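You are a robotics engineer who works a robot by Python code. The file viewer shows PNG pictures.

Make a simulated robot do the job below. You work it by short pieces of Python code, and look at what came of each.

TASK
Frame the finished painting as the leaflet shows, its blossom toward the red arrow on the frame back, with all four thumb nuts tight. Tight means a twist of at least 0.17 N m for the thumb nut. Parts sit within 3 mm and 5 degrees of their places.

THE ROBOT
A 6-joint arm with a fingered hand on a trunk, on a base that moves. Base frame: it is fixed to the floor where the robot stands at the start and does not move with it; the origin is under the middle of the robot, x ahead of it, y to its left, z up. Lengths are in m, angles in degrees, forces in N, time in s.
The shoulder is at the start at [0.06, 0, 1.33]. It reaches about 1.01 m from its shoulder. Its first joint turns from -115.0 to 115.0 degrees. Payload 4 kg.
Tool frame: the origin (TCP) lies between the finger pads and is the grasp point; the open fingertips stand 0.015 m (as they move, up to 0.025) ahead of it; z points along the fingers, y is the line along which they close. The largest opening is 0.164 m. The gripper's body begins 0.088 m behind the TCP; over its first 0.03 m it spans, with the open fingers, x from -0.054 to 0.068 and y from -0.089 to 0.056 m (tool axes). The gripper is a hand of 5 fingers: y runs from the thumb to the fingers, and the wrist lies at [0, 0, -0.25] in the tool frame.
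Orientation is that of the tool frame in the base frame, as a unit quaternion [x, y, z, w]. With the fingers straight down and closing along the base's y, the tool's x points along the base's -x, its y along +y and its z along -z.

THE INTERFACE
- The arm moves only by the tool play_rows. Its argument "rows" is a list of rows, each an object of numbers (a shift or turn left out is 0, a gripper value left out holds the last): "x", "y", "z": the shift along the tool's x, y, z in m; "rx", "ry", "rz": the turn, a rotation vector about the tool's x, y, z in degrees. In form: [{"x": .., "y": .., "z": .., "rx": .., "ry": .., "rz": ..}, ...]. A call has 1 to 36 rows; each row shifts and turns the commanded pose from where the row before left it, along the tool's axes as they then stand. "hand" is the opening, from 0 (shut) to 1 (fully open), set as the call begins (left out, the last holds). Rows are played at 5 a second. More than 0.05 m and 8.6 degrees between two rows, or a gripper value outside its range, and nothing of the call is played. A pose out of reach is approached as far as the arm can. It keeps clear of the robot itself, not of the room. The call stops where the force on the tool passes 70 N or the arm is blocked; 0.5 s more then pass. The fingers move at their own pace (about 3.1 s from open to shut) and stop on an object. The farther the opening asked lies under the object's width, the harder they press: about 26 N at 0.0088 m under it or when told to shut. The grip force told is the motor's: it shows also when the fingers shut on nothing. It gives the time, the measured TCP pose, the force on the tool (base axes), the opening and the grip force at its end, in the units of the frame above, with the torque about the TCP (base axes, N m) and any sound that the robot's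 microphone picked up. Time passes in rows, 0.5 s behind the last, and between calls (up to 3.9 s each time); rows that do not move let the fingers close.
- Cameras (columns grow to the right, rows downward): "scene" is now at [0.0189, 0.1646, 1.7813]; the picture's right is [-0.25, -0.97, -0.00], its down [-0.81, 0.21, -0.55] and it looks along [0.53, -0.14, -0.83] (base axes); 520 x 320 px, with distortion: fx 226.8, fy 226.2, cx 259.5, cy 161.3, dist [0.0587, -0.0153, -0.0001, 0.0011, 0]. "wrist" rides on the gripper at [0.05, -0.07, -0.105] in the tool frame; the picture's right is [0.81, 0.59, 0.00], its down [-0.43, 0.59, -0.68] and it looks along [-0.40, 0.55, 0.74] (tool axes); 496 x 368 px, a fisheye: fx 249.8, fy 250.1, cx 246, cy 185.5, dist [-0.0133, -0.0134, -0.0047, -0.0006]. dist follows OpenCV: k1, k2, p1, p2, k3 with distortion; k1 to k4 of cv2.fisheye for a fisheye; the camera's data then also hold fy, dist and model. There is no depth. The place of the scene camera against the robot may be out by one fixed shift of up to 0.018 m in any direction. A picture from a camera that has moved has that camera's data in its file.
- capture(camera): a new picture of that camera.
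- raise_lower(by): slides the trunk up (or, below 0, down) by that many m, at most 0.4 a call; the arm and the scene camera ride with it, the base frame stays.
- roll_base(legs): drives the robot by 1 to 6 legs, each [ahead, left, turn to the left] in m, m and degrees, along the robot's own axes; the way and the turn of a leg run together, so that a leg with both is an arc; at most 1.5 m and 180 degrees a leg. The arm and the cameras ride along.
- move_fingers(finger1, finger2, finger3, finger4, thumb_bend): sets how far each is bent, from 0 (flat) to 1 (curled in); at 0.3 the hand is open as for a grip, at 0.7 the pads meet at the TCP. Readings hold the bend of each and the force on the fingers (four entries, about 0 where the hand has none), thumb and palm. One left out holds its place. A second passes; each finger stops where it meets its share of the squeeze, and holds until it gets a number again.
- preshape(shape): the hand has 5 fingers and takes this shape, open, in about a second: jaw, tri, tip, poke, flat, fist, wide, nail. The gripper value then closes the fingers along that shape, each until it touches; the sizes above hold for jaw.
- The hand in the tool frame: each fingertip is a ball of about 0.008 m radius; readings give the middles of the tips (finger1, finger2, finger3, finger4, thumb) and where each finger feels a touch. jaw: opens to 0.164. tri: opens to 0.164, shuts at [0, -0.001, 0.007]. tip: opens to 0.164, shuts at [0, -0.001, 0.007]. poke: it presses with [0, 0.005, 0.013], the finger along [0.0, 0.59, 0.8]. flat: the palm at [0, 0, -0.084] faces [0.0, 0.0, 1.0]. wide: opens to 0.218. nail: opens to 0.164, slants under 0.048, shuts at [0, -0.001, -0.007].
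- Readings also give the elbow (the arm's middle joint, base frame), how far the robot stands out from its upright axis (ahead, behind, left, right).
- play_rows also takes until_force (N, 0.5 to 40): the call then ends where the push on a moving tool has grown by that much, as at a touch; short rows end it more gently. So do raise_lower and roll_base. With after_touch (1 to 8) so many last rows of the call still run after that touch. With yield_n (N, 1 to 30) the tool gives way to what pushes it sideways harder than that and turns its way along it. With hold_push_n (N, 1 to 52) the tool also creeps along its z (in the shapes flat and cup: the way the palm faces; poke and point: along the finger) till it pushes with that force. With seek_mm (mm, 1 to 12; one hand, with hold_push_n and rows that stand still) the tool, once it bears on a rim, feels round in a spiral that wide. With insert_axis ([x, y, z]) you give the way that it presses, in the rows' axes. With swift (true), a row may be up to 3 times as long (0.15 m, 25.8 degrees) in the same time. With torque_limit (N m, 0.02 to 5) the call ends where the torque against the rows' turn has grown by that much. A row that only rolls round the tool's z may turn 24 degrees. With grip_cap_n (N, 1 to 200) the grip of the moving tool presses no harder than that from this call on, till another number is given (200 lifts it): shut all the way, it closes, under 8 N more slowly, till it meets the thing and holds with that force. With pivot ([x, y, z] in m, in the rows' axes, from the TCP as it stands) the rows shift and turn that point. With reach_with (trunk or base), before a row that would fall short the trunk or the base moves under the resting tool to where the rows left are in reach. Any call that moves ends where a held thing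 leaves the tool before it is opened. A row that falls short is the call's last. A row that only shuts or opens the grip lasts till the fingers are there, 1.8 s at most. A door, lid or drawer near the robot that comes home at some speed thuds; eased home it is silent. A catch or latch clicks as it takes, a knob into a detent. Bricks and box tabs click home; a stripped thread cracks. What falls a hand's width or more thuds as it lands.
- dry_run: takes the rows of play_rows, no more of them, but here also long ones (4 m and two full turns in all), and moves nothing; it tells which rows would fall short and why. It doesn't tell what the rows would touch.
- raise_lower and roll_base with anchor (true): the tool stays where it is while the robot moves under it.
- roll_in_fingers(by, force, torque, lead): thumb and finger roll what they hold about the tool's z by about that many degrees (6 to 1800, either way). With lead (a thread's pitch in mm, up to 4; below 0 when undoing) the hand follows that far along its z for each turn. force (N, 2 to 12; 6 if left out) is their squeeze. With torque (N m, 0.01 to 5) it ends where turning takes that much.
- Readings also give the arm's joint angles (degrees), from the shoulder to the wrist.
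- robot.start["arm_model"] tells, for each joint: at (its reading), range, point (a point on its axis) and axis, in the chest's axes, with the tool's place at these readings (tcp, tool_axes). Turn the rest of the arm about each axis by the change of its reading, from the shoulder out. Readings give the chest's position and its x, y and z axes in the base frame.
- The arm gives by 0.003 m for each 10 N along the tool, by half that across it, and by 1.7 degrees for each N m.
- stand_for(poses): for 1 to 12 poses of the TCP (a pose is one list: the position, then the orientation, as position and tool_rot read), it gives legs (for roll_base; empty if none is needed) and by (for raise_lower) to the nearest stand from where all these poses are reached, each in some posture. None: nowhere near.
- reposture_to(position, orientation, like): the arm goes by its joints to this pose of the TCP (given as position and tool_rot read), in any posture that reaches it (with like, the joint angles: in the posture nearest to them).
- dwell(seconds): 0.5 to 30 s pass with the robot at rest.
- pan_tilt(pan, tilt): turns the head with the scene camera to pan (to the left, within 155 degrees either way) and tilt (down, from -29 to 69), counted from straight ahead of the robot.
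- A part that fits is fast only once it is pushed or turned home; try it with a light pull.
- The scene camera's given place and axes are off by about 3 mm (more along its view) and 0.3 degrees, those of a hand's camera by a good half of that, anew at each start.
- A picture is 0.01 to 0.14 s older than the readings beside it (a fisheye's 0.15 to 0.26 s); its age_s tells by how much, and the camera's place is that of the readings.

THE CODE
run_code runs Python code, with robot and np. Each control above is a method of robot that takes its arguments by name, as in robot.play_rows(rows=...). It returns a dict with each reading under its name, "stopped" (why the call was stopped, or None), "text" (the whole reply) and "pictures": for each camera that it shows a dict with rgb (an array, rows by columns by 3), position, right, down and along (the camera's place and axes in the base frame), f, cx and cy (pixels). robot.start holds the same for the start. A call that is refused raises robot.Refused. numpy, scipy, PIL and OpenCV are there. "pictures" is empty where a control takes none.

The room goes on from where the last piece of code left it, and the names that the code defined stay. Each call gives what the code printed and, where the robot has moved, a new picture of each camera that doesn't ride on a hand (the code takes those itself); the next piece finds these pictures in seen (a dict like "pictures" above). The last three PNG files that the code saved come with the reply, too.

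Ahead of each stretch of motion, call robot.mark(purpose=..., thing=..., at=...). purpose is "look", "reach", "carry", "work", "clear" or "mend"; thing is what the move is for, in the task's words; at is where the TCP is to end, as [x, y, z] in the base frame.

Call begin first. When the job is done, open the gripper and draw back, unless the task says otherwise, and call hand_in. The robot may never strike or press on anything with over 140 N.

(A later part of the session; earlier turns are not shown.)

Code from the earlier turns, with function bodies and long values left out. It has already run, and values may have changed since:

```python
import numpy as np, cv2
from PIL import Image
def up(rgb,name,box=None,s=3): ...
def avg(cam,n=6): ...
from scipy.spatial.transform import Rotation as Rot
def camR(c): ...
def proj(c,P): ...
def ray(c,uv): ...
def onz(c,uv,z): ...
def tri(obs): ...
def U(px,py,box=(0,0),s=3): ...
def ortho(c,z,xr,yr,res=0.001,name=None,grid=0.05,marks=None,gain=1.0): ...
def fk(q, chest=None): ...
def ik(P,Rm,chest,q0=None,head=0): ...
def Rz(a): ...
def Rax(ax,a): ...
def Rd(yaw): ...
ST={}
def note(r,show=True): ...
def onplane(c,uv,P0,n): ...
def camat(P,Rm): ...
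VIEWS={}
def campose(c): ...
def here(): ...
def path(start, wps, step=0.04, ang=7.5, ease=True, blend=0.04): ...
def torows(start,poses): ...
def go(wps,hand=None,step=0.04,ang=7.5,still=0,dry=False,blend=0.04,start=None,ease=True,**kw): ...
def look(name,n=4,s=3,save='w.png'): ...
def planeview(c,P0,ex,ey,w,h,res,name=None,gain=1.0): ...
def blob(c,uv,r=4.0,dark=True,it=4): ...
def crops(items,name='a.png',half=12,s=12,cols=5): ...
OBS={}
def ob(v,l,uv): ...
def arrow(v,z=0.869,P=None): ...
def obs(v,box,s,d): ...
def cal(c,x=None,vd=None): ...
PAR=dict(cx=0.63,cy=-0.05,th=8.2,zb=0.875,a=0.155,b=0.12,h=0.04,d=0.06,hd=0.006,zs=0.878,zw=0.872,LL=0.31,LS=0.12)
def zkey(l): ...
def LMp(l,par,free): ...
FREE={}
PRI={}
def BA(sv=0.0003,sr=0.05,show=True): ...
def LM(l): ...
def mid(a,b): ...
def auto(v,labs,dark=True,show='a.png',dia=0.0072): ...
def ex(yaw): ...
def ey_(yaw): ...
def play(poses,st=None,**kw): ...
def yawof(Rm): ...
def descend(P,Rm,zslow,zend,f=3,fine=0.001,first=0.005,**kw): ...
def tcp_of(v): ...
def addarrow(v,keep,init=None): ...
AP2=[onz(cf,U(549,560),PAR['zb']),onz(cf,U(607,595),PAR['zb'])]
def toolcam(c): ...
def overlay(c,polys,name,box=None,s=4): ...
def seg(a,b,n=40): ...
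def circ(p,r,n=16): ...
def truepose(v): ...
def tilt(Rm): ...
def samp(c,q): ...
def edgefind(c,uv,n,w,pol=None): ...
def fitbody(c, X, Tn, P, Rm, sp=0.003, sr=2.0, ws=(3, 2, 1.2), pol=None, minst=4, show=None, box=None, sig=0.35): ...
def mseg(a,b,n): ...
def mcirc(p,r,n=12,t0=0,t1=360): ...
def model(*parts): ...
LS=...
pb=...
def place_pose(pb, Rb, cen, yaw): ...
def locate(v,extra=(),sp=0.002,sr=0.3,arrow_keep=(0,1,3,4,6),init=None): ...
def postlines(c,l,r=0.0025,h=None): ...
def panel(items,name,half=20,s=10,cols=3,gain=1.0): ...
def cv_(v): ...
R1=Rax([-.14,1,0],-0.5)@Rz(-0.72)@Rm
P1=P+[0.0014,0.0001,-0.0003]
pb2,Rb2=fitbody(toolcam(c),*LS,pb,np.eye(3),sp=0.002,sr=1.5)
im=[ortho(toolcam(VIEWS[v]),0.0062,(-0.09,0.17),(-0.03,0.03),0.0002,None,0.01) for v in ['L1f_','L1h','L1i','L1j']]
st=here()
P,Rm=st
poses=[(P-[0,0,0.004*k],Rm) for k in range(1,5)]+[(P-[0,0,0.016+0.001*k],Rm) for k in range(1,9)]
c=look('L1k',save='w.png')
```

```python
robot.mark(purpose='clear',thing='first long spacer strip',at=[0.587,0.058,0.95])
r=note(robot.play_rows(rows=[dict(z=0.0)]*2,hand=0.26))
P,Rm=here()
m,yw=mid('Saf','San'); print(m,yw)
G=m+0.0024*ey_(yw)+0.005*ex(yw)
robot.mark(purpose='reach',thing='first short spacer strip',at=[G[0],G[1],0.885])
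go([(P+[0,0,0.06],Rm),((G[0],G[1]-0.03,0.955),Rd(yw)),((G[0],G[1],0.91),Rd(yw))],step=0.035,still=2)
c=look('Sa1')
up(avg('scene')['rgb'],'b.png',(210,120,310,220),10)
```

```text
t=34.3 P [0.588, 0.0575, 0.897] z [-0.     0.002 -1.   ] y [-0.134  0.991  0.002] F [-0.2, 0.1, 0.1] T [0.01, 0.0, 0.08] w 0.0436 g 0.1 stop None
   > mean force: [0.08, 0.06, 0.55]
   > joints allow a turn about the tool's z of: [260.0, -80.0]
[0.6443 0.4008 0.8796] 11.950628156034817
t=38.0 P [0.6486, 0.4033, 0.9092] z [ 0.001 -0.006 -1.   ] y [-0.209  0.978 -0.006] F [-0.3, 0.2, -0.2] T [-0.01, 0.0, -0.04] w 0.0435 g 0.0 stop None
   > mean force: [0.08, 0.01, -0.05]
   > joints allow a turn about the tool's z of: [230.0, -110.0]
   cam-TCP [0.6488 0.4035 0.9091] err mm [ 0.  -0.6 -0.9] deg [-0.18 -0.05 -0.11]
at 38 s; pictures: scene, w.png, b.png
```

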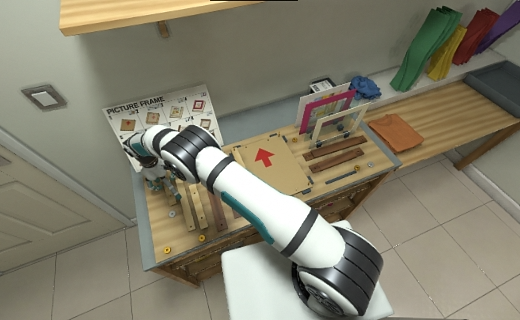

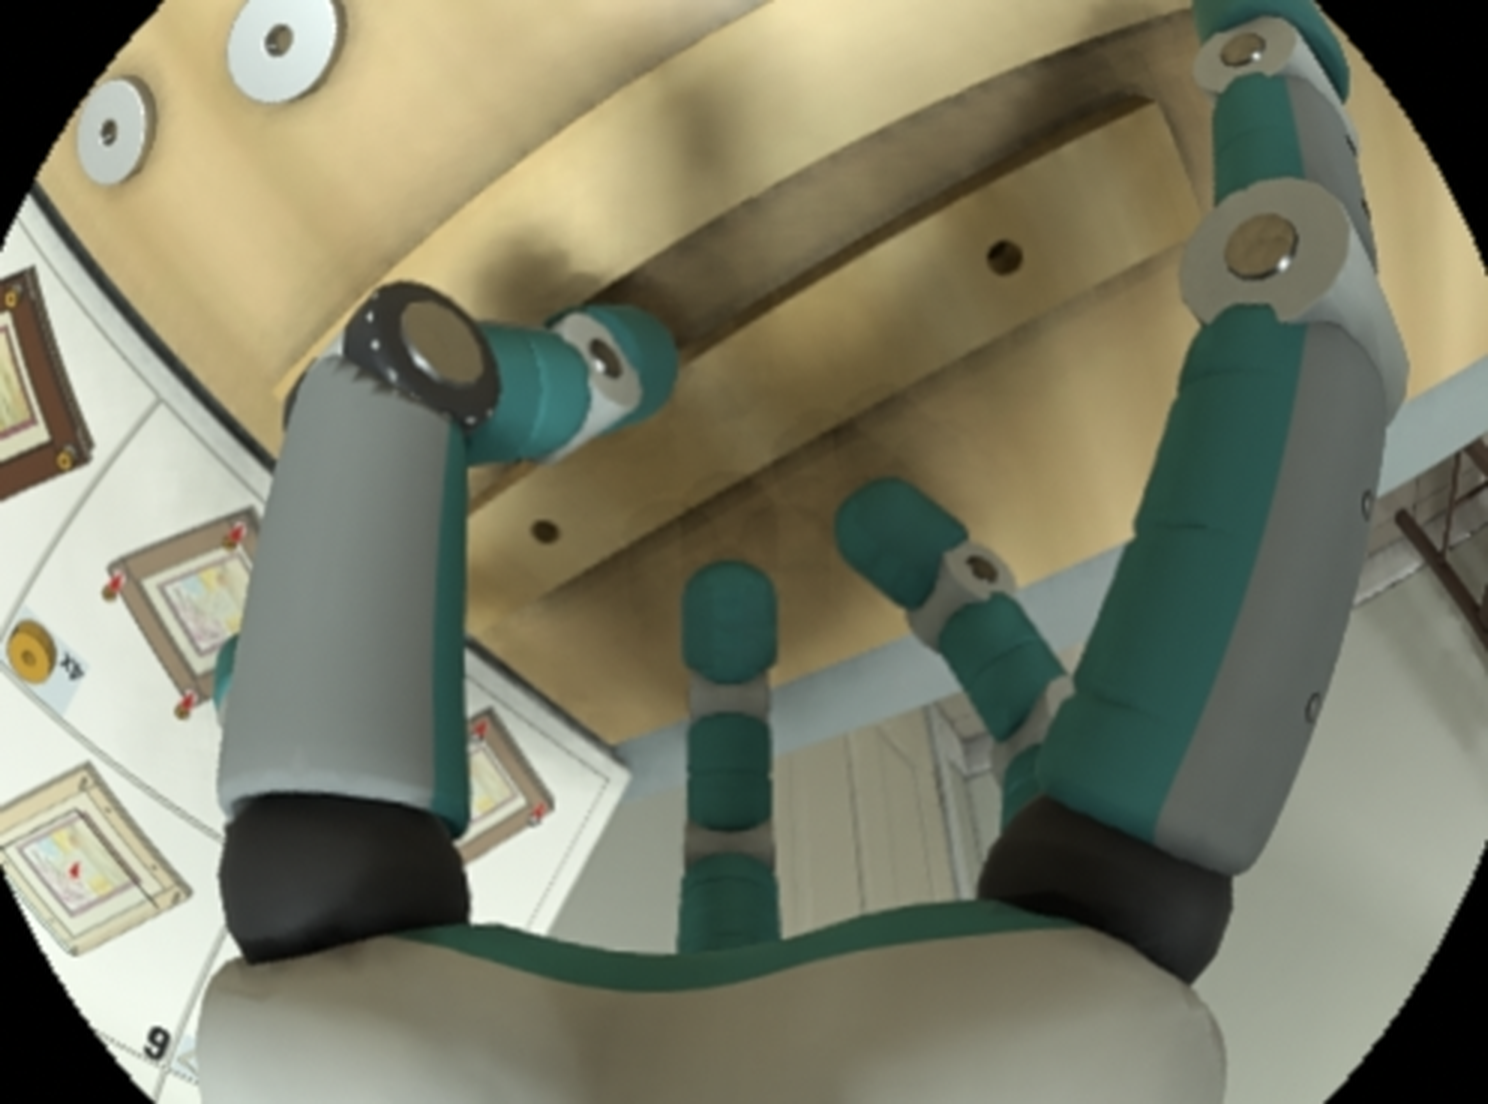

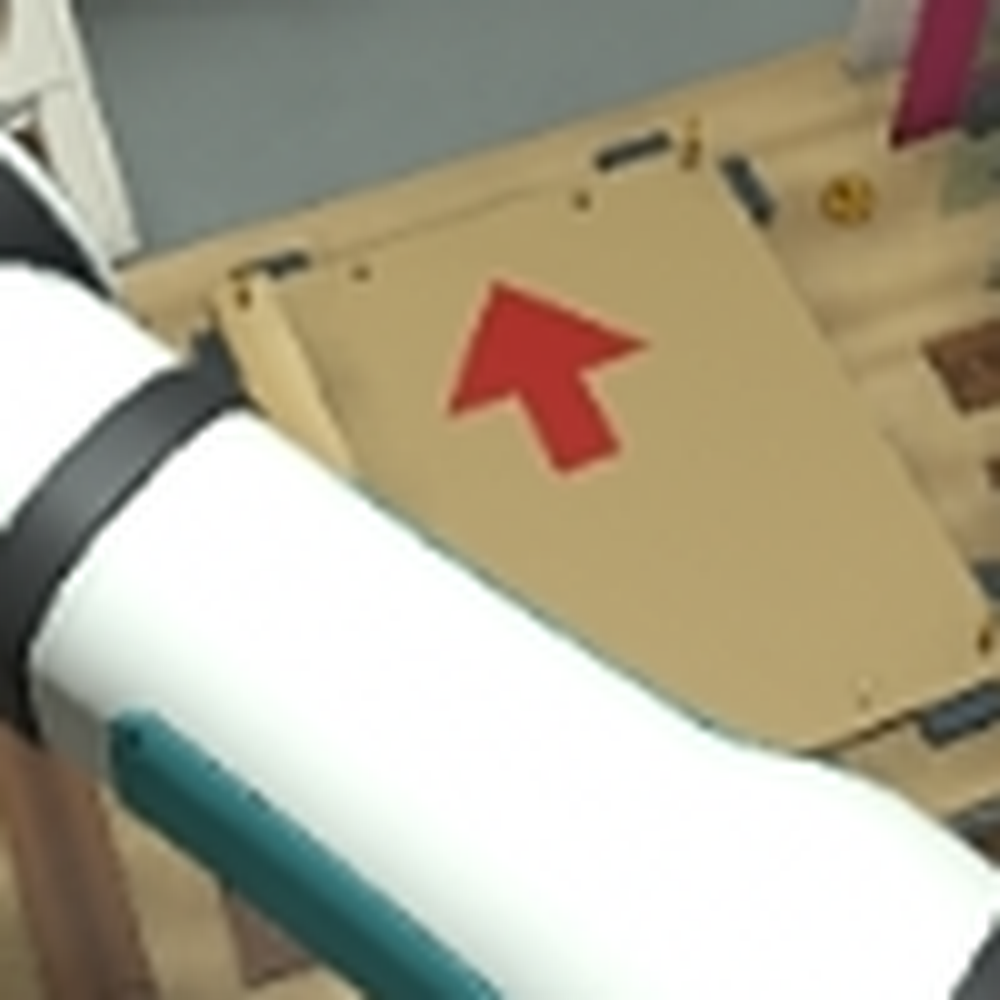

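```python
print(ST['fingertips'],ST['bend'])
P,Rm=locate('Sa1',['Saf','San','w1','w2'],arrow_keep=())
G=m+0.0036*ey_(yw)+0.005*ex(yw)
def descend(P,Rm,zslow,zend,f=3,fine=0.001,first=0.005,st=None,**kw):
    st=st or here(); P=np.array(P,float); A=np.r_[P[:2],zslow]
    B=np.r_[P[:2],st[0][2]-min(0.006,(st[0][2]-zslow)/2)]
    poses=path(st,[(B,Rm),(A,Rm)],step=first,ang=2,ease=False,blend=0)
    n=int(np.ceil((zslow-zend)/fine)); poses+=[(np.r_[P[:2],z],Rm) for z in np.linspace(zslow,zend,n+1)[1:]]
    return play(poses,st,until_force=f,**kw)
r=descend(G,Rd(yw),0.889,0.881,f=3,st=(P,Rm))
c=look('Sa2')
```

```text
[[0.1124, -0.0367, -0.0108], [0.0163, 0.0246, 0.006], [-0.017, 0.0236, 0.0069], [-0.1122, -0.0366, -0.0116], [-0.0002, -0.0289, 0.0058]] [0.0, 0.6, 0.6, 0.0, 0.59]
Sa1 res {'Saf': 0.16, 'San': 0.11, 'w1': 0.02, 'w2': 0.08} vd [-0.5  1.1 -1.4] [-0.04 -0.05  0.04] sd [0.54 0.49 0.3 ]
  pose [0.6483 0.4046 0.9077] yaw 11.89 tilt [-0.22 -0.1 ]
t=40.8 P [0.6498, 0.4057, 0.8856] z [ 0.002 -0.004 -1.   ] y [-0.207  0.978 -0.004] F [0.8, 1.0, 0.3] T [0.06, -0.02, -0.05] w 0.0435 g 0.0 stop stopped in row 12: the force on the tool changed by as much as was asked; the commanded pose now lies on the row's line, as far along as the tool got
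   > touch: [-, -, [-0.0149, 0.0233, 0.0157], -, -]
   > joints allow a turn about the tool's z of: [230.0, -110.0]
   > stopped in row 12: the force on the tool changed by as much as was asked; the commanded pose now lies on the row's line, as far along as the tool got
   cam-TCP [0.6481 0.4048 0.8855] yaw 11.87
at 41 s; pictures: scene, w.png
```

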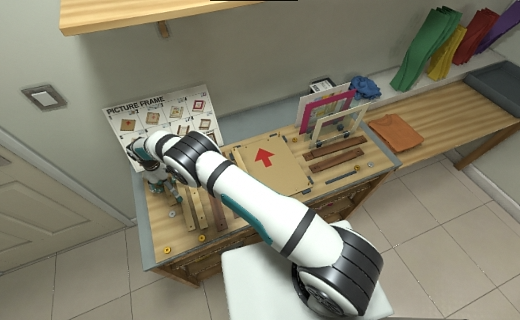

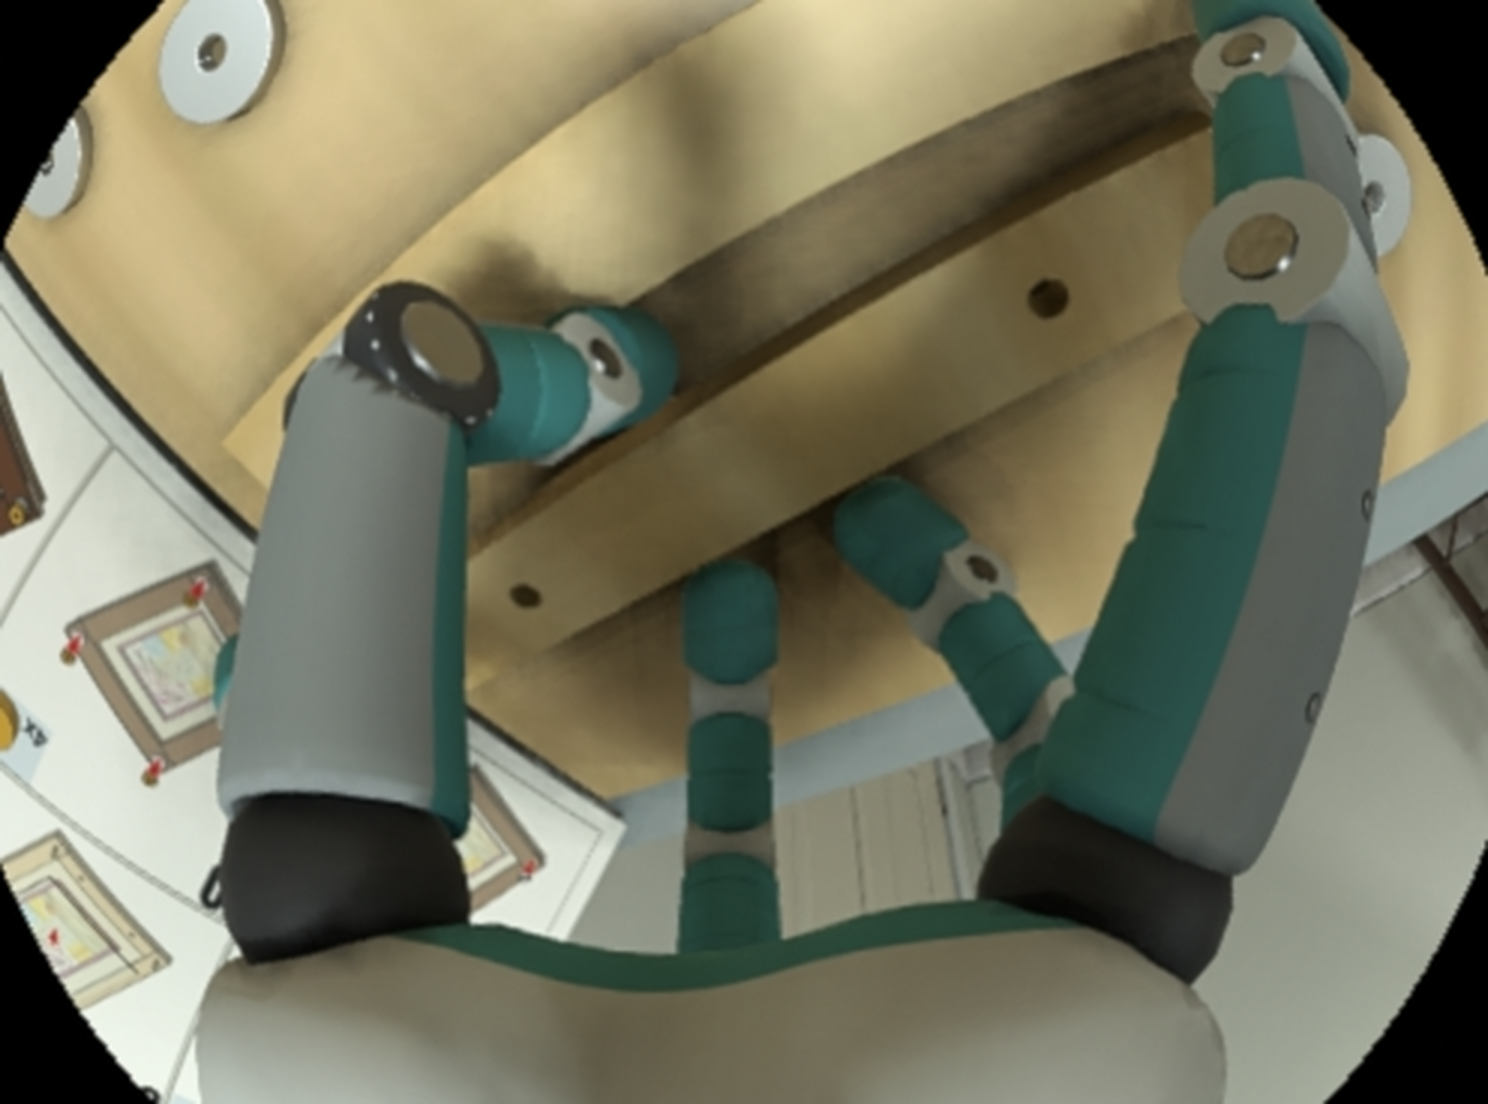

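```python
r=note(robot.play_rows(rows=[dict(z=0.0)]*3,hand=0.145,grip_cap_n=24))
print(r['fingertips'],r['finger forces'],r['bend'])
c=look('Sa3')
```

```text
t=42.5 P [0.6495, 0.4058, 0.8858] z [ 0.001 -0.006 -1.   ] y [-0.207  0.978 -0.006] F [-0.1, 0.6, -0.1] T [-0.06, 0.1, -0.03] w 0.032 g 24.2 stop None
   > mean force: [0.09, 0.07, 0.84]
   > touch: [[0.0992, -0.0342, 0.0069], [0.0104, 0.0135, 0.0052], [-0.01, 0.0128, 0.0043], -, [-0.0006, -0.0175, 0.0051]]
   > joints allow a turn about the tool's z of: [230.0, -110.0]
[[0.0995, -0.0317, 0.0005], [0.0091, 0.0174, 0.0044], [-0.0098, 0.0181, 0.0047], [-0.0968, -0.0321, 0.0012], [-0.0003, -0.0225, 0.0047]] [1.4, 11.6, 10.8, 0.0, 22.4, 0.0] [0.18, 0.65, 0.65, 0.2, 0.62]
at 43 s; pictures: scene, w.png
```

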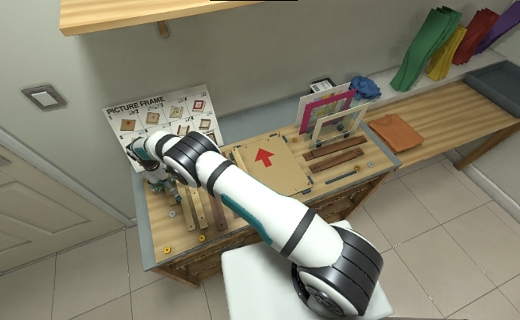

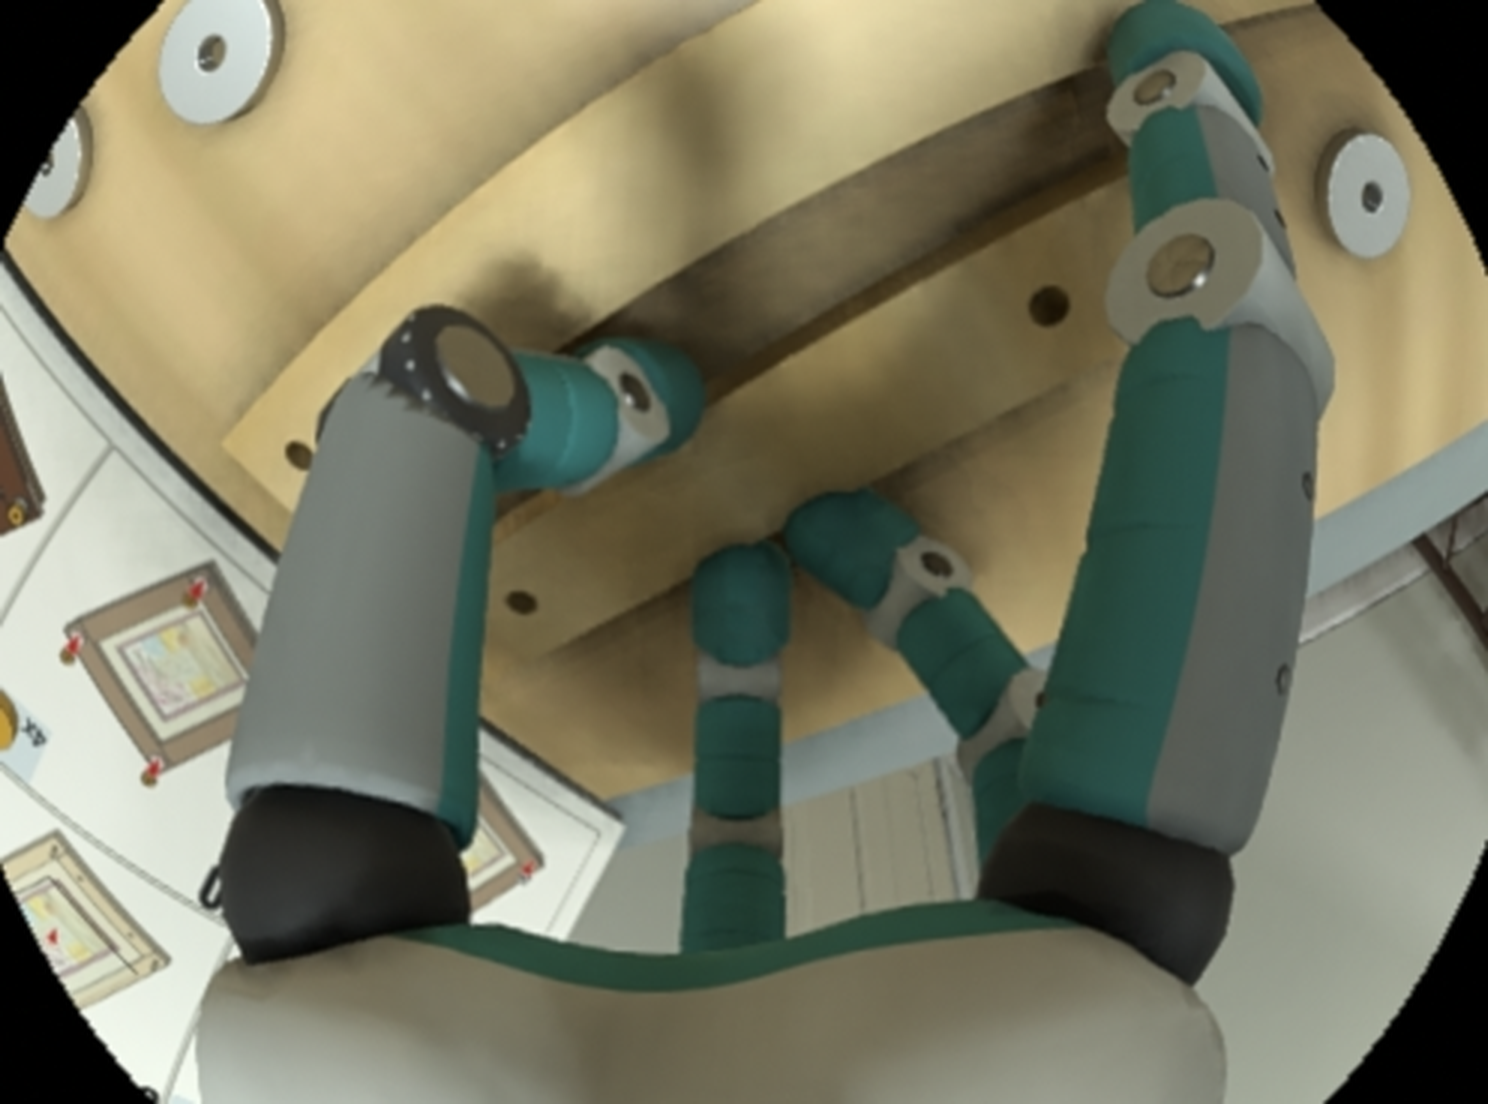

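```python
P,Rm=here()
def mid2(a,b):
    A,B=LM(a),LM(b); return (A+B)/2
TH=PAR['th']
mF=mid2('dFLt','dFRt'); Rt=Rd(TH-90)
T=mF-Rt@np.array([0.005,-0.002,0]); T[2]=0.915; print(T)
robot.mark(purpose='carry',thing='first short spacer strip onto the far dowels',at=[T[0],T[1],0.897])
st=here()
poses=[(P+[0,0,0.004],Rm),(P+[0,0,0.012],Rm)]+path((P+[0,0,0.012],Rm),[(P+[0,0,0.075],Rm),(T+[0,0,0.045],Rt),(T,Rt)],step=0.03,ang=7)
r=play(poses,st,still=2)
print(r['fingertips'],r['finger forces'],r['bend'])
c=look('Sa4')
```

```text
[ 0.7681 -0.046   0.915 ]
t=48.1 P [0.7697, -0.0479, 0.9119] z [ 0.004 -0.001 -1.   ] y [0.989 0.148 0.004] F [0.7, 0.2, -0.1] T [0.0, -0.02, 0.0] w 0.0327 g 23.6 stop None
   > mean force: [0.46, -0.26, -0.29]
   > touch: [-, [0.0119, 0.0109, 0.006], [-0.0116, 0.0113, 0.006], -, [0.0005, -0.0196, 0.0062]]
   > joints allow a turn about the tool's z of: [180.0, -160.0]
   cam-TCP [ 0.7689 -0.0466  0.9137] yaw -81.70
[[0.0901, -0.0283, 0.0035], [0.0125, 0.0163, 0.0051], [-0.0125, 0.0156, 0.0046], [-0.0895, -0.029, 0.005], [-0.0005, -0.0232, 0.006]] [0.1, 13.4, 12.1, 0.0, 25.8, 0.0] [0.27, 0.65, 0.65, 0.27, 0.62]
at 48 s; pictures: scene, w.png
```

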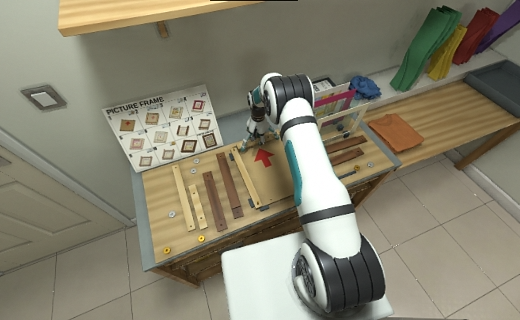

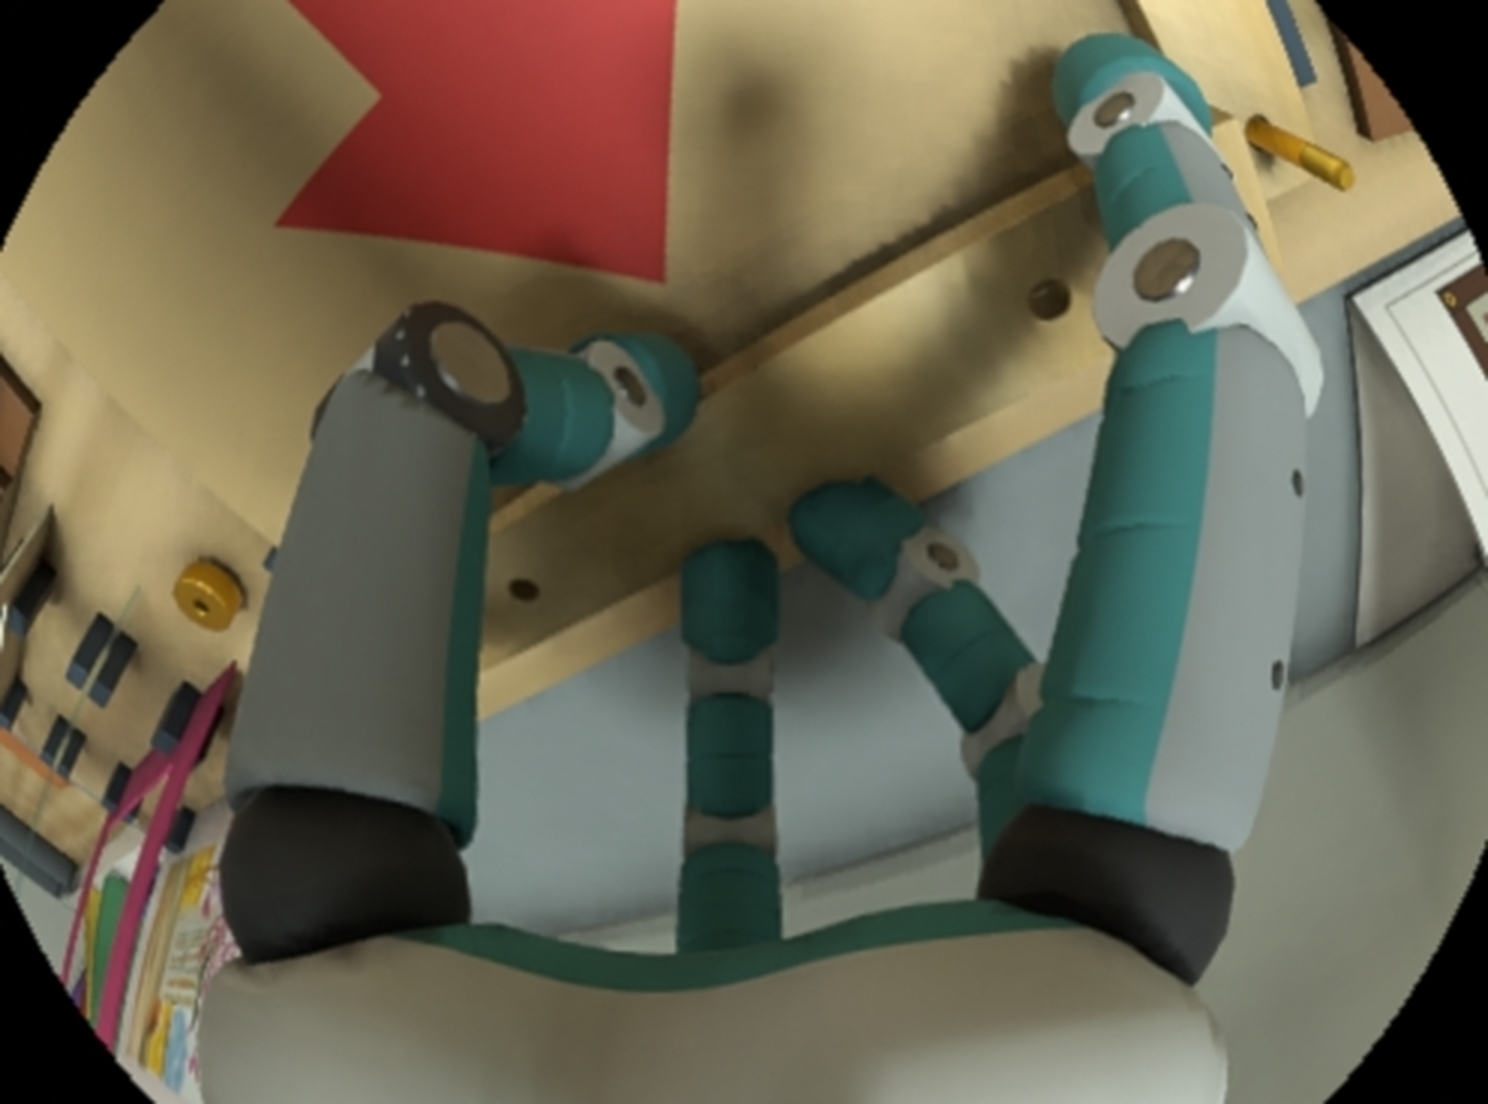

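```python
FREE['a2']=np.array(AP2[0]); FREE['a5']=np.array(AP2[1])
def arrow2(v,init=None):
    c=VIEWS[v]; cc=cv_(v); z=PAR['zb']; P=np.array([LM('a%d'%i) for i in range(7)])
    off=np.zeros(2) if init is None else np.array(init[1])-proj(cc,LM(init[0]))[0]
    H,W=c['rgb'].shape[:2]; cen=P.mean(0); planes=[None]*7
    for i in range(7):
        a,b=P[i],P[(i+1)%7]; X=np.linspace(a+(b-a)*.1,b-(b-a)*.1,30); uv=proj(cc,X)+off
        for w in (4,1.5):
            t=np.gradient(uv,axis=0); t/=np.linalg.norm(t,axis=1)[:,None]; n=np.stack([-t[:,1],t[:,0]],1)
            o,st=edgefind(c,uv,n,w); q=uv+o[:,None]*n
            A=samp(c,(q+2.2*n)[None])[0]; B=samp(c,(q-2.2*n)[None])[0]
            red=lambda C:(C[:,0]>1.8*C[:,1])&(C[:,0]>40); wood=lambda C:(C[:,0]>C[:,1])&(C[:,0]<1.45*C[:,1])&(C[:,1]>1.12*C[:,2])&(C[:,0]>40)
            ok=((red(A)&wood(B))|(red(B)&wood(A)))&(q[:,0]>3)&(q[:,1]>2)&(q[:,0]<W-4)&(q[:,1]<H-4)
            if ok.sum()<7: planes[i]=None; break
            D=np.array([ray(c,p) for p in q[ok]]); nn=np.linalg.svd(D)[2][-1]; planes[i]=nn
            D0=np.array([ray(c,p) for p in uv]); uv=proj(c,c['position']+D0-np.outer(D0@nn,nn))
    out=[]
    for i in range(7):
        OBS.pop((v,'a%d'%i),None)
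        if planes[i-1] is None or planes[i] is None: continue
        d=np.cross(planes[i-1],planes[i]); d*=np.sign(d@c['along']); q=proj(c,c['position']+d)[0]
        if -3<q[0]<W+3 and -3<q[1]<H+3: ob(v,'a%d'%i,q); out.append('a%d'%i)
    return out
for v,init in [('f0',None),('W0',None),('W1',None),('L1e',None),('L1f_',None),('L1h',None),('L1i',None),('L1j',('a0',U(94,389))),('L1k',('a0',U(58,431))),('Sa4',('a0',U(665,283)))]:
    print(v,arrow2(v,init))
crops([('Sa4 top',VIEWS['Sa4'],U(1347,178)),('Sa4 base',VIEWS['Sa4'],U(1257,131)),('L1k top',VIEWS['L1k'],U(1440,190)),('L1k base',VIEWS['L1k'],U(1347,140)),('L1j',VIEWS['L1j'],U(1370,146)),('L1i',VIEWS['L1i'],U(1338,134)),('L1k dFL',VIEWS['L1k'],U(171,610)),('L1j dFL',VIEWS['L1j'],U(195,567))],'a.png',half=12,s=16,cols=4)
```

```text
f0 ['a0', 'a1', 'a2', 'a3', 'a4', 'a5', 'a6']
W0 ['a0', 'a1', 'a2', 'a3', 'a4', 'a5', 'a6']
W1 ['a0', 'a1', 'a2', 'a3', 'a4']
L1e ['a0', 'a1', 'a2', 'a4', 'a5', 'a6']
L1f_ ['a0', 'a1', 'a2', 'a3', 'a4', 'a5', 'a6']
L1h ['a0', 'a1', 'a2', 'a3', 'a4', 'a5', 'a6']
L1i ['a0', 'a1', 'a2', 'a3', 'a4', 'a5', 'a6']
L1j ['a0', 'a1', 'a2', 'a3', 'a4', 'a5', 'a6']
L1k ['a0', 'a1', 'a2', 'a3', 'a4', 'a5', 'a6']
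Sa4 ['a0', 'a1', 'a2']
at 48 s; pictures: a.png
```

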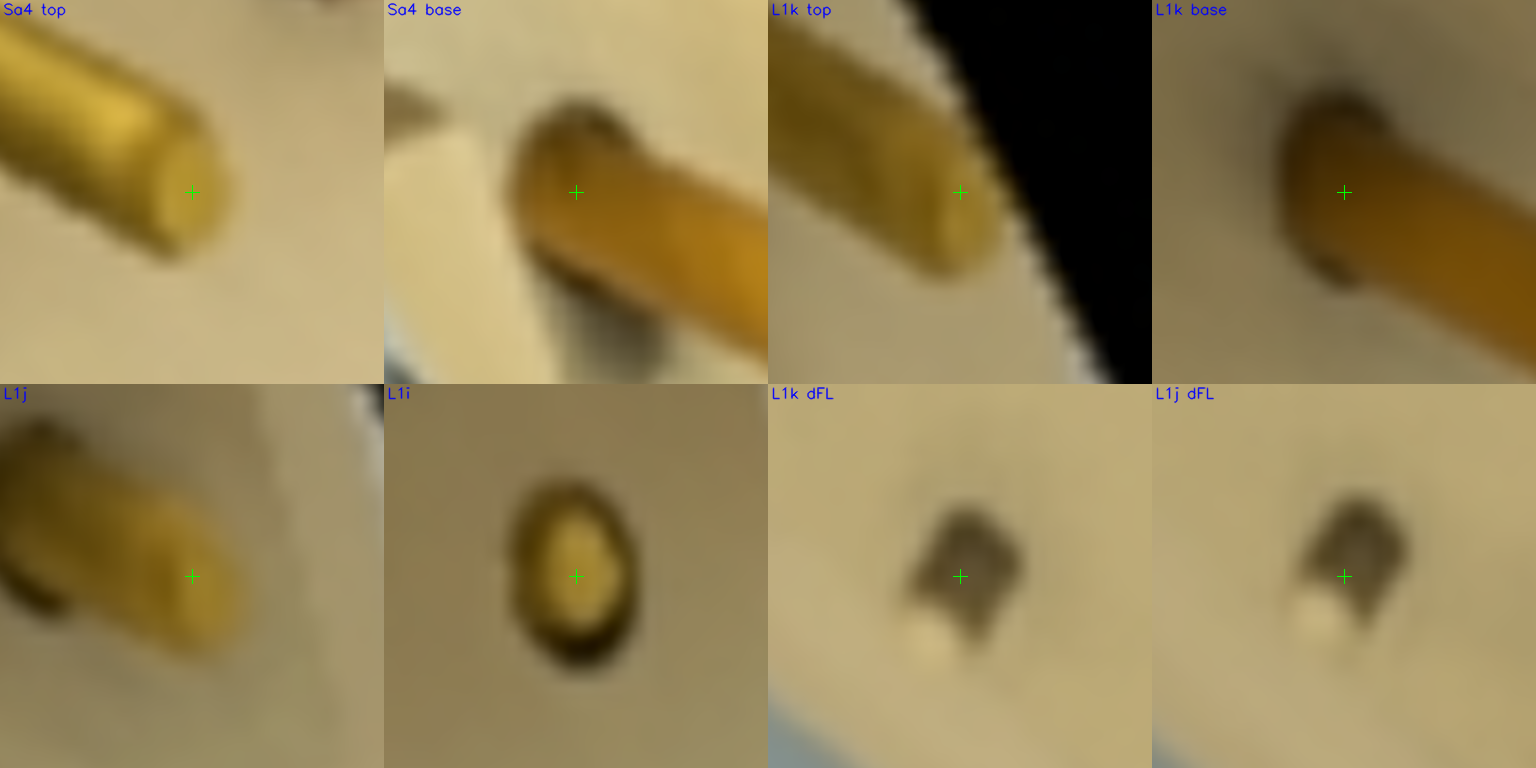

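```python
def obd(v,l,p,d,s=16): ob(v,l,np.array(U(*p))+np.array(d)/s)
obd('Sa4','pFLt',(1347,178),(0,0)); obd('L1k','pNLt',(1440,190),(9,24)); obd('L1j','pNLt',(1370,146),(16,18)); obd('L1i','pNLt',(1338,134),(4,-10))
obd('L1k','dFLt',(171,610),(-30,58)); obd('L1k','dFLb',(171,610),(14,-32)); obd('L1j','dFLt',(195,567),(-24,38)); obd('L1j','dFLb',(195,567),(20,-45))
obd('Sa4','pFLs',(1257,131),(2,8)); obd('L1k','pNLs',(1347,140),(6,5))
def LMp(l,par,free):
    if l[0] in 'pd' and len(l)==4:
        su=1 if l[1]=='F' else -1; sv=1 if l[2]=='L' else -1
        hh=par['h'] if l[0]=='p' else par['hd']; z=par['zb']+{'b':0,'t':hh,'m':hh/2,'s':0.0085}[l[3]]
        t=np.radians(par['th']); u=su*par['a']; v=sv*(par['b'] if l[0]=='p' else par['d'])
        return np.array([par['cx']+u*np.cos(t)-v*np.sin(t),par['cy']+u*np.sin(t)+v*np.cos(t),z])
    p=np.array(free[l])
    if zkey(l): p=np.r_[p[:2],par[zkey(l)]]
    return p
ob('L1k','RSLf',blob(VIEWS['L1k'],U(812,847),3.5)); ob('L1k','RSLn',blob(VIEWS['L1k'],U(1416,584),3.5)); ob('L1k','RLLn',blob(VIEWS['L1k'],U(1353,438),4.5))
ob('L1j','RSLf',blob(VIEWS['L1j'],U(809,801),3.5)); ob('L1j','RSLn',blob(VIEWS['L1j'],U(1391,544),3.5))
PRI['zb']=(0.8825,0.0005)
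BA(sv=0.001,sr=0.12)
def F2(p):
    d=np.array(p)-[PAR['cx'],PAR['cy'],PAR['zb']]; return d@Rz(PAR['th'])
def FW(u,v,z=0): return np.array([PAR['cx'],PAR['cy'],PAR['zb']])+Rz(PAR['th'])@[u,v,z]
print([F2(LM('a%d'%i)).round(4).tolist() for i in range(7)])
SS=model(mseg((0.04,.015,0),(0.07,.015,0),8),mseg((-0.058,.015,0),(-0.03,.015,0),8),mseg((0.015,-.015,0),(0.075,-.015,0),12),mcirc((0.06,0,0),0.0035,14),mcirc((-0.06,0,0),0.0035,14))
for v in ['Sa2','Sa3','Sa4']:
    tc=toolcam(VIEWS[v]); h1=blob(tc,U(1049,300),9); h2=blob(tc,U(523,594),7)
    print(v,[(z,onz(tc,h1,z).round(4),onz(tc,h2,z).round(4),round(float(np.linalg.norm(onz(tc,h1,z)-onz(tc,h2,z))),4)) for z in (0.0055,)])
pb,Rb=fitbody(toolcam(c),*SS,(0.005,-0.004,0.0055),np.eye(3),sp=0.002,sr=1.0,show='a.png')
P,Rm=truepose('Sa4'); print(P,yawof(Rm),tilt(Rm))
for h,l in [([0.06,0,0.0085],'dFLt'),([-0.06,0,0.0085],'dFRt')]:
    print(l,(F2(P+Rm@(pb+Rb@h))-F2(LM(l)))*1e3)
```

```text
cost 103.7 n 189
w mm [1.6957 0.921  0.794 ] [0.7475 0.6759 0.627 ] deg [ 0.1914 -0.1987  0.2185] [0.0652 0.0722 0.0711]
s [  2.8307 -10.7371  -3.8443] [-0.3668  0.0147 -0.0082]
{'cx': (0.6158, 0.0007), 'cy': (-0.0616, 0.0007), 'th': (8.2532, 0.081), 'zb': (0.8826, 0.0005), 'a': (0.15, 0.0001), 'b': (0.1199, 0.0001), 'h': (0.0359, 0.0002), 'd': (0.0599, 0.0001), 'hd': (0.0066, 0.0002), 'zs': (0.8796, 0.0007), 'zw': (0.874, 0.0007), 'LL': (0.31, 1.0), 'LS': (0.12, 1.0)}
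L1a rms 0.20 [] [0.6 0.5 1.2] [ 0.05 -0.15 -0.18]
L1b rms 0.16 [] [-1.5 -0.6  0.1] [-0.04 -0.04  0.12]
L1c rms 0.20 [] [-0.  -0.1 -0. ] [0.01 0.01 0.01]
L1d rms 0.22 [] [ 0.2 -0.2  0.5] [ 0.01  0.06 -0.02]
L1e rms 0.19 [] [ 0.1  3.4 -0.8] [ 0.06  0.1  -0.06]
L1f_ rms 0.26 [] [ 0.7 -0.9  1.6] [-0.08 -0.05 -0.02]
L1h rms 0.08 [] [-0.9 -0.2 -0. ] [ 0.01 -0.   -0.01]
L1i rms 0.10 [] [ 0.  -0.3 -0.7] [-0.07  0.02 -0.05]
L1j rms 0.14 [] [ 1.2 -0.5 -0.8] [-0.08  0.04 -0.07]
L1k rms 0.19 [] [ 0.7 -0.3 -0.2] [-0.03 -0.01  0.11]
S0 rms 0.26 [] [ 0.  -0.1 -0. ] [-0.01 -0.03  0.  ]
Sa1 rms 0.09 [] [-0.2  0.9 -0.9] [0.01 0.01 0.04]
Sa4 rms 0.46 [] [ 0.8 -0.1 -0.6] [-0.02 -0.05  0.1 ]
W0 rms 0.46 [('pFRt', [-0.9, 0.8]), ('a6', [0.9, 0.4])] [-1.1 -0.8 -0.3] [ 0.16 -0.02 -0.07]
W1 rms 0.36 [('a0', [0.4, -0.8])] [-1.1  0.7  0.3] [-0.04 -0.    0.06]
f0 rms 0.36 [] [1.2 0.4 0.7] [ 0.17  0.03 -0.01]
leaf rms 0.38 [('pFLb', [0.3, -0.9])] [-0.8 -0.2 -0. ] [-0.18  0.03  0.06]
[[0.1223, 0.0, 0.0], [0.0567, -0.0538, 0.0], [0.0566, -0.016, 0.0], [0.007, -0.016, 0.0], [0.0069, 0.0162, 0.0], [0.0565, 0.0163, 0.0], [0.0564, 0.0538, 0.0]]
Sa2 [(0.0055, array([ 0.0666, -0.0026,  0.0055]), array([-0.0534, -0.0028,  0.0055]), 0.12)]
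Sa3 [(0.0055, array([ 0.0661, -0.0012,  0.0055]), array([-0.0556, -0.002 ,  0.0055]), 0.1217)]
Sa4 [(0.0055, array([ 0.0668, -0.0022,  0.0055]), array([-0.0522, -0.0043,  0.0055]), 0.1191)]
fit n=56/56 med|e| 0.18 px; P [ 0.006  -0.0043  0.004 ] rot [ 0.91  3.14 -0.8 ] sd mm [0.14 0.23 0.43] deg [0.6  0.46 0.31]
[ 0.7699 -0.0466  0.9132] -81.59882212544063 [ 0.02 -0.3 ]
dFLt [-0.7533 -0.8566 14.8425]
dFRt [ 1.2203 -0.8436  8.318 ]
at 48 s; pictures: a.png
```

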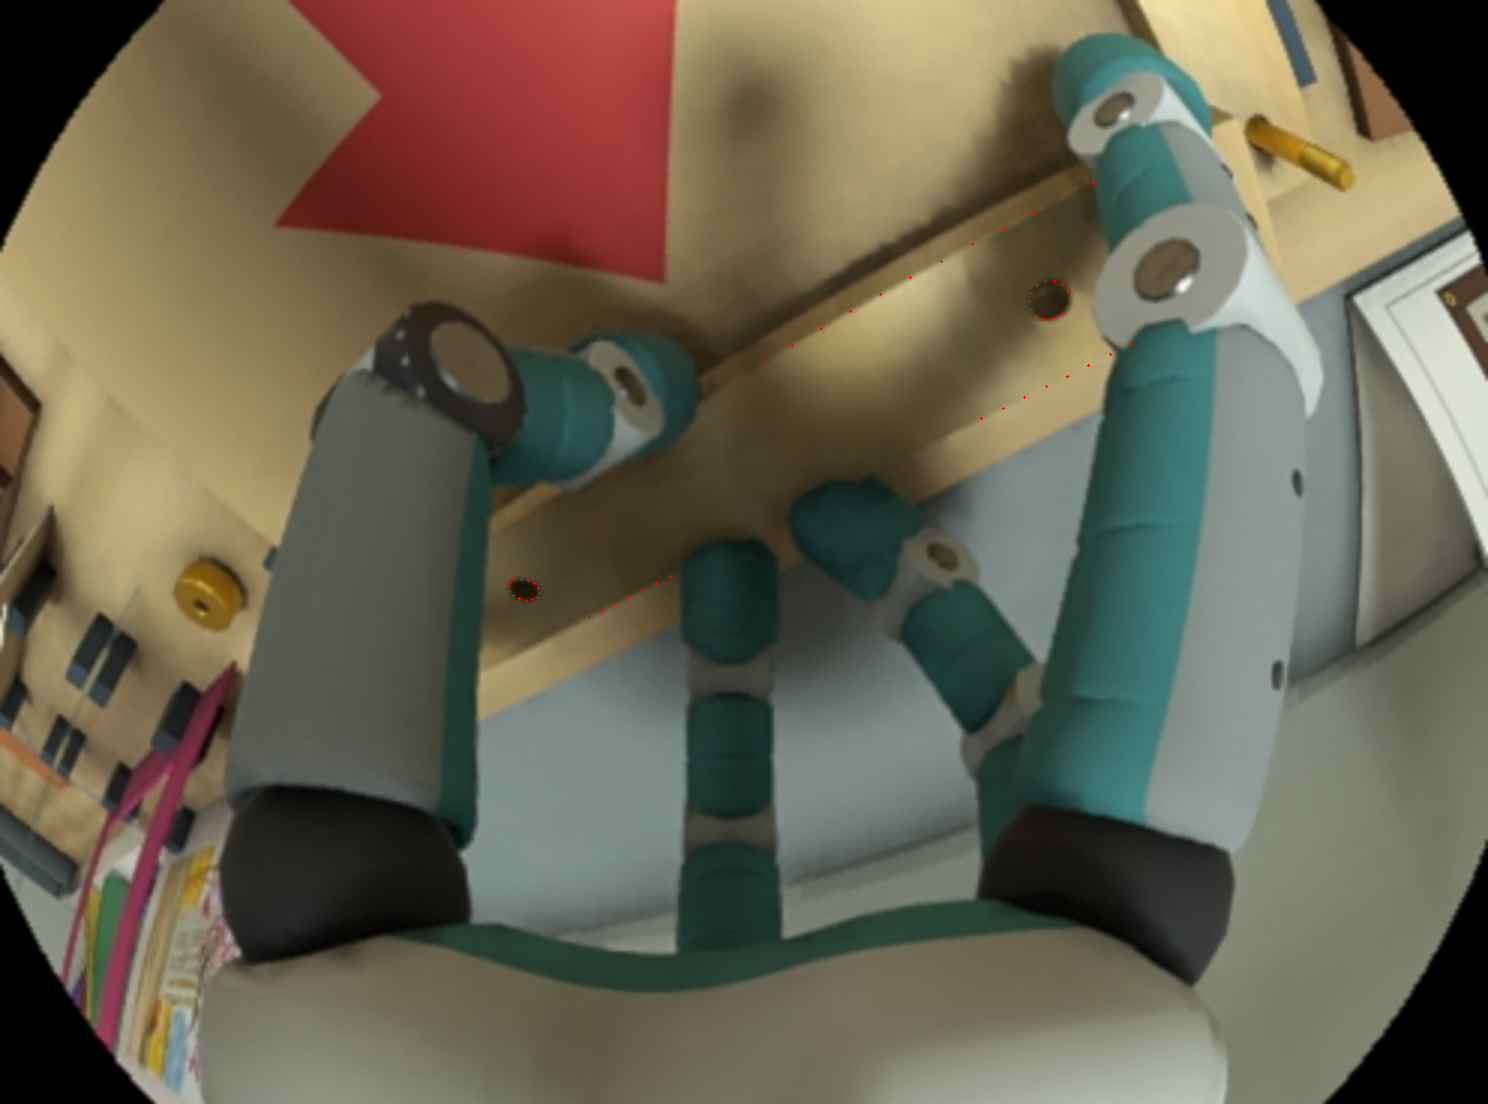

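```python
im=[ortho(toolcam(VIEWS[v]),0.0055,(-0.085,0.125),(-0.03,0.025),0.00016,None,0.01,gain=1.5) for v in ['Sa2','Sa3','Sa4']]
Image.fromarray(np.hstack(im)).save('a.png')
SS=model(mseg((0.04,.015,0),(0.07,.015,0),8),mseg((-0.058,.015,0),(-0.03,.015,0),8),mseg((0.015,-.015,0),(0.07,-.015,0),12),mseg((0.015,-.015,0.0085),(0.07,-.015,0.0085),12),mseg((-0.045,-.015,0),(-0.036,-.015,0),4),mcirc((0.06,0,0),0.0035,14),mcirc((-0.06,0,0),0.0035,14))
for v in ['Sa2','Sa3','Sa4']:
    pb,Rb=fitbody(toolcam(VIEWS[v]),*SS,(0.006,-0.003,0.0055),np.eye(3),sp=0.002,sr=2.0)
```

```text
fit n=71/72 med|e| 0.10 px; P [ 0.0064 -0.003   0.0048] rot [ 1.02  0.74 -0.38] sd mm [0.1  0.11 0.21] deg [0.34 0.24 0.14]
fit n=71/72 med|e| 0.14 px; P [ 0.0057 -0.0027  0.0036] rot [0.56 0.43 0.07] sd mm [0.11 0.11 0.21] deg [0.34 0.25 0.15]
fit n=72/72 med|e| 0.11 px; P [ 0.0059 -0.0045  0.0035] rot [ 1.41  3.59 -1.1 ] sd mm [0.1  0.12 0.23] deg [0.34 0.24 0.14]
at 48 s; pictures: a.png
```

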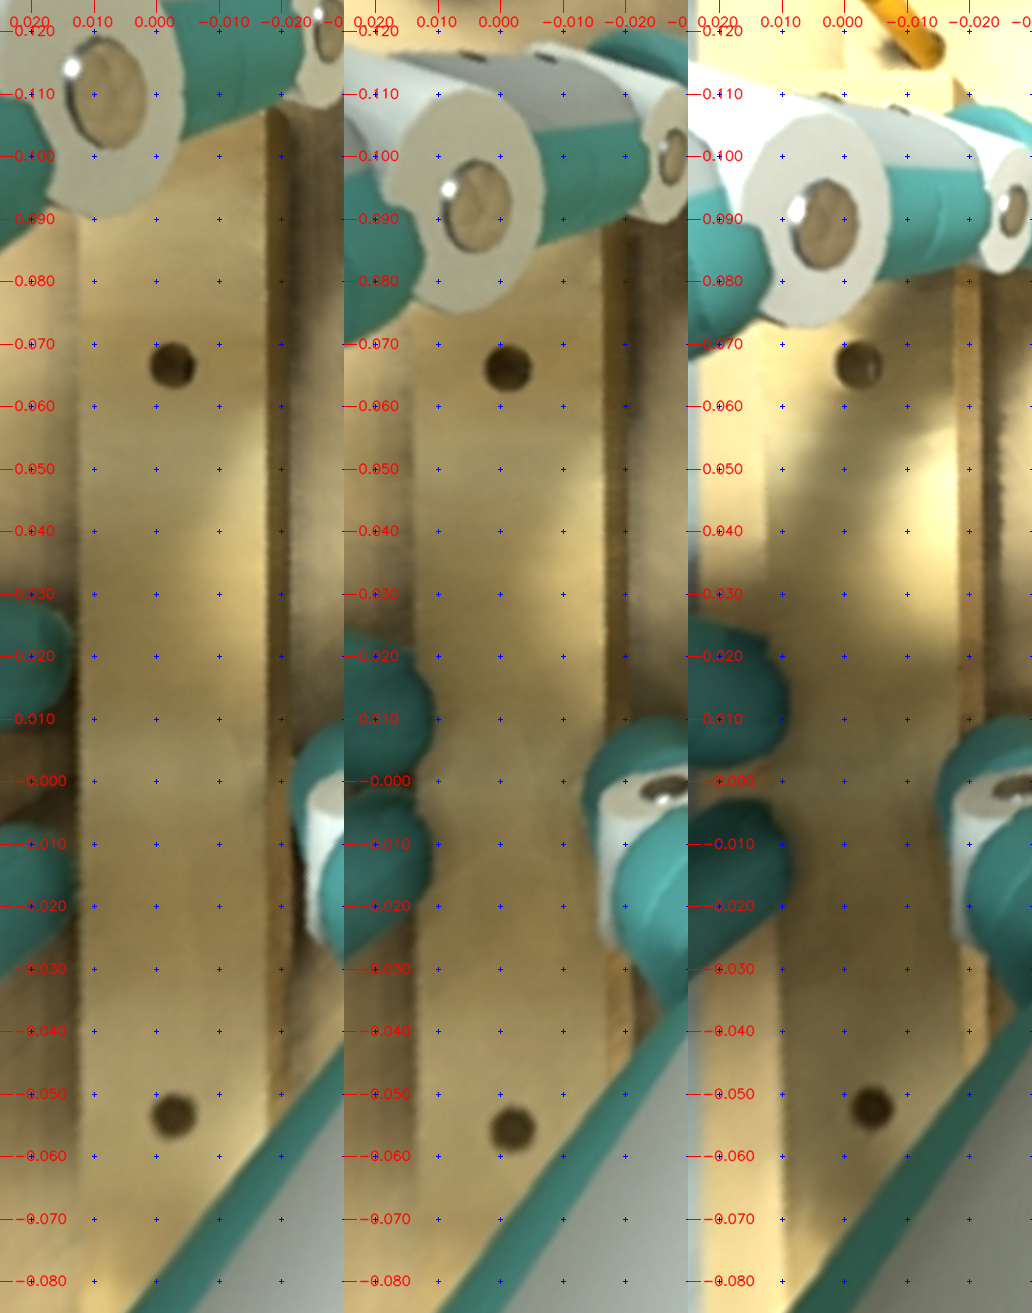

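```python
r=note(robot.move_fingers(finger1=0.0,finger4=0.0))
print(r['fingertips'],r['finger forces'],r['bend'])
c=look('Sa5')
pb,Rb=fitbody(toolcam(c),*SS,pb,Rb,sp=0.002,sr=2.0)
print(np.degrees(Rot.from_matrix(Rb).as_rotvec()))
```

```text
t=49.1 P [0.7698, -0.0478, 0.912] z [ 0.006  0.    -1.   ] y [0.989 0.148 0.006] F [-0.1, -0.2, -1.0] T [0.0, -0.01, 0.05] w 0.0979 g 23.7 stop None
   > mean force: [-0.02, -0.06, -0.24]
   > touch: [-, [0.0166, 0.0141, 0.0155], [-0.0179, 0.013, 0.0153], -, [0.0001, -0.0145, 0.0054]]
[[0.1108, -0.0358, -0.01], [0.0147, 0.0172, 0.0072], [-0.0165, 0.0174, 0.0065], [-0.1111, -0.0357, -0.01], [-0.0001, -0.0205, 0.0033]] [0.1, 13.2, 12.2, 0.0, 22.2, 0.0] [0.06, 0.63, 0.63, 0.06, 0.62]
fit n=53/72 med|e| 0.43 px; P [ 0.0047 -0.007   0.0015] rot [-0.84 -0.08  1.12] sd mm [0.16 0.15 0.31] deg [0.64 0.33 0.2 ]
[ 0.5326  3.5187 -0.0081]
at 49 s; pictures: scene, w.png
```

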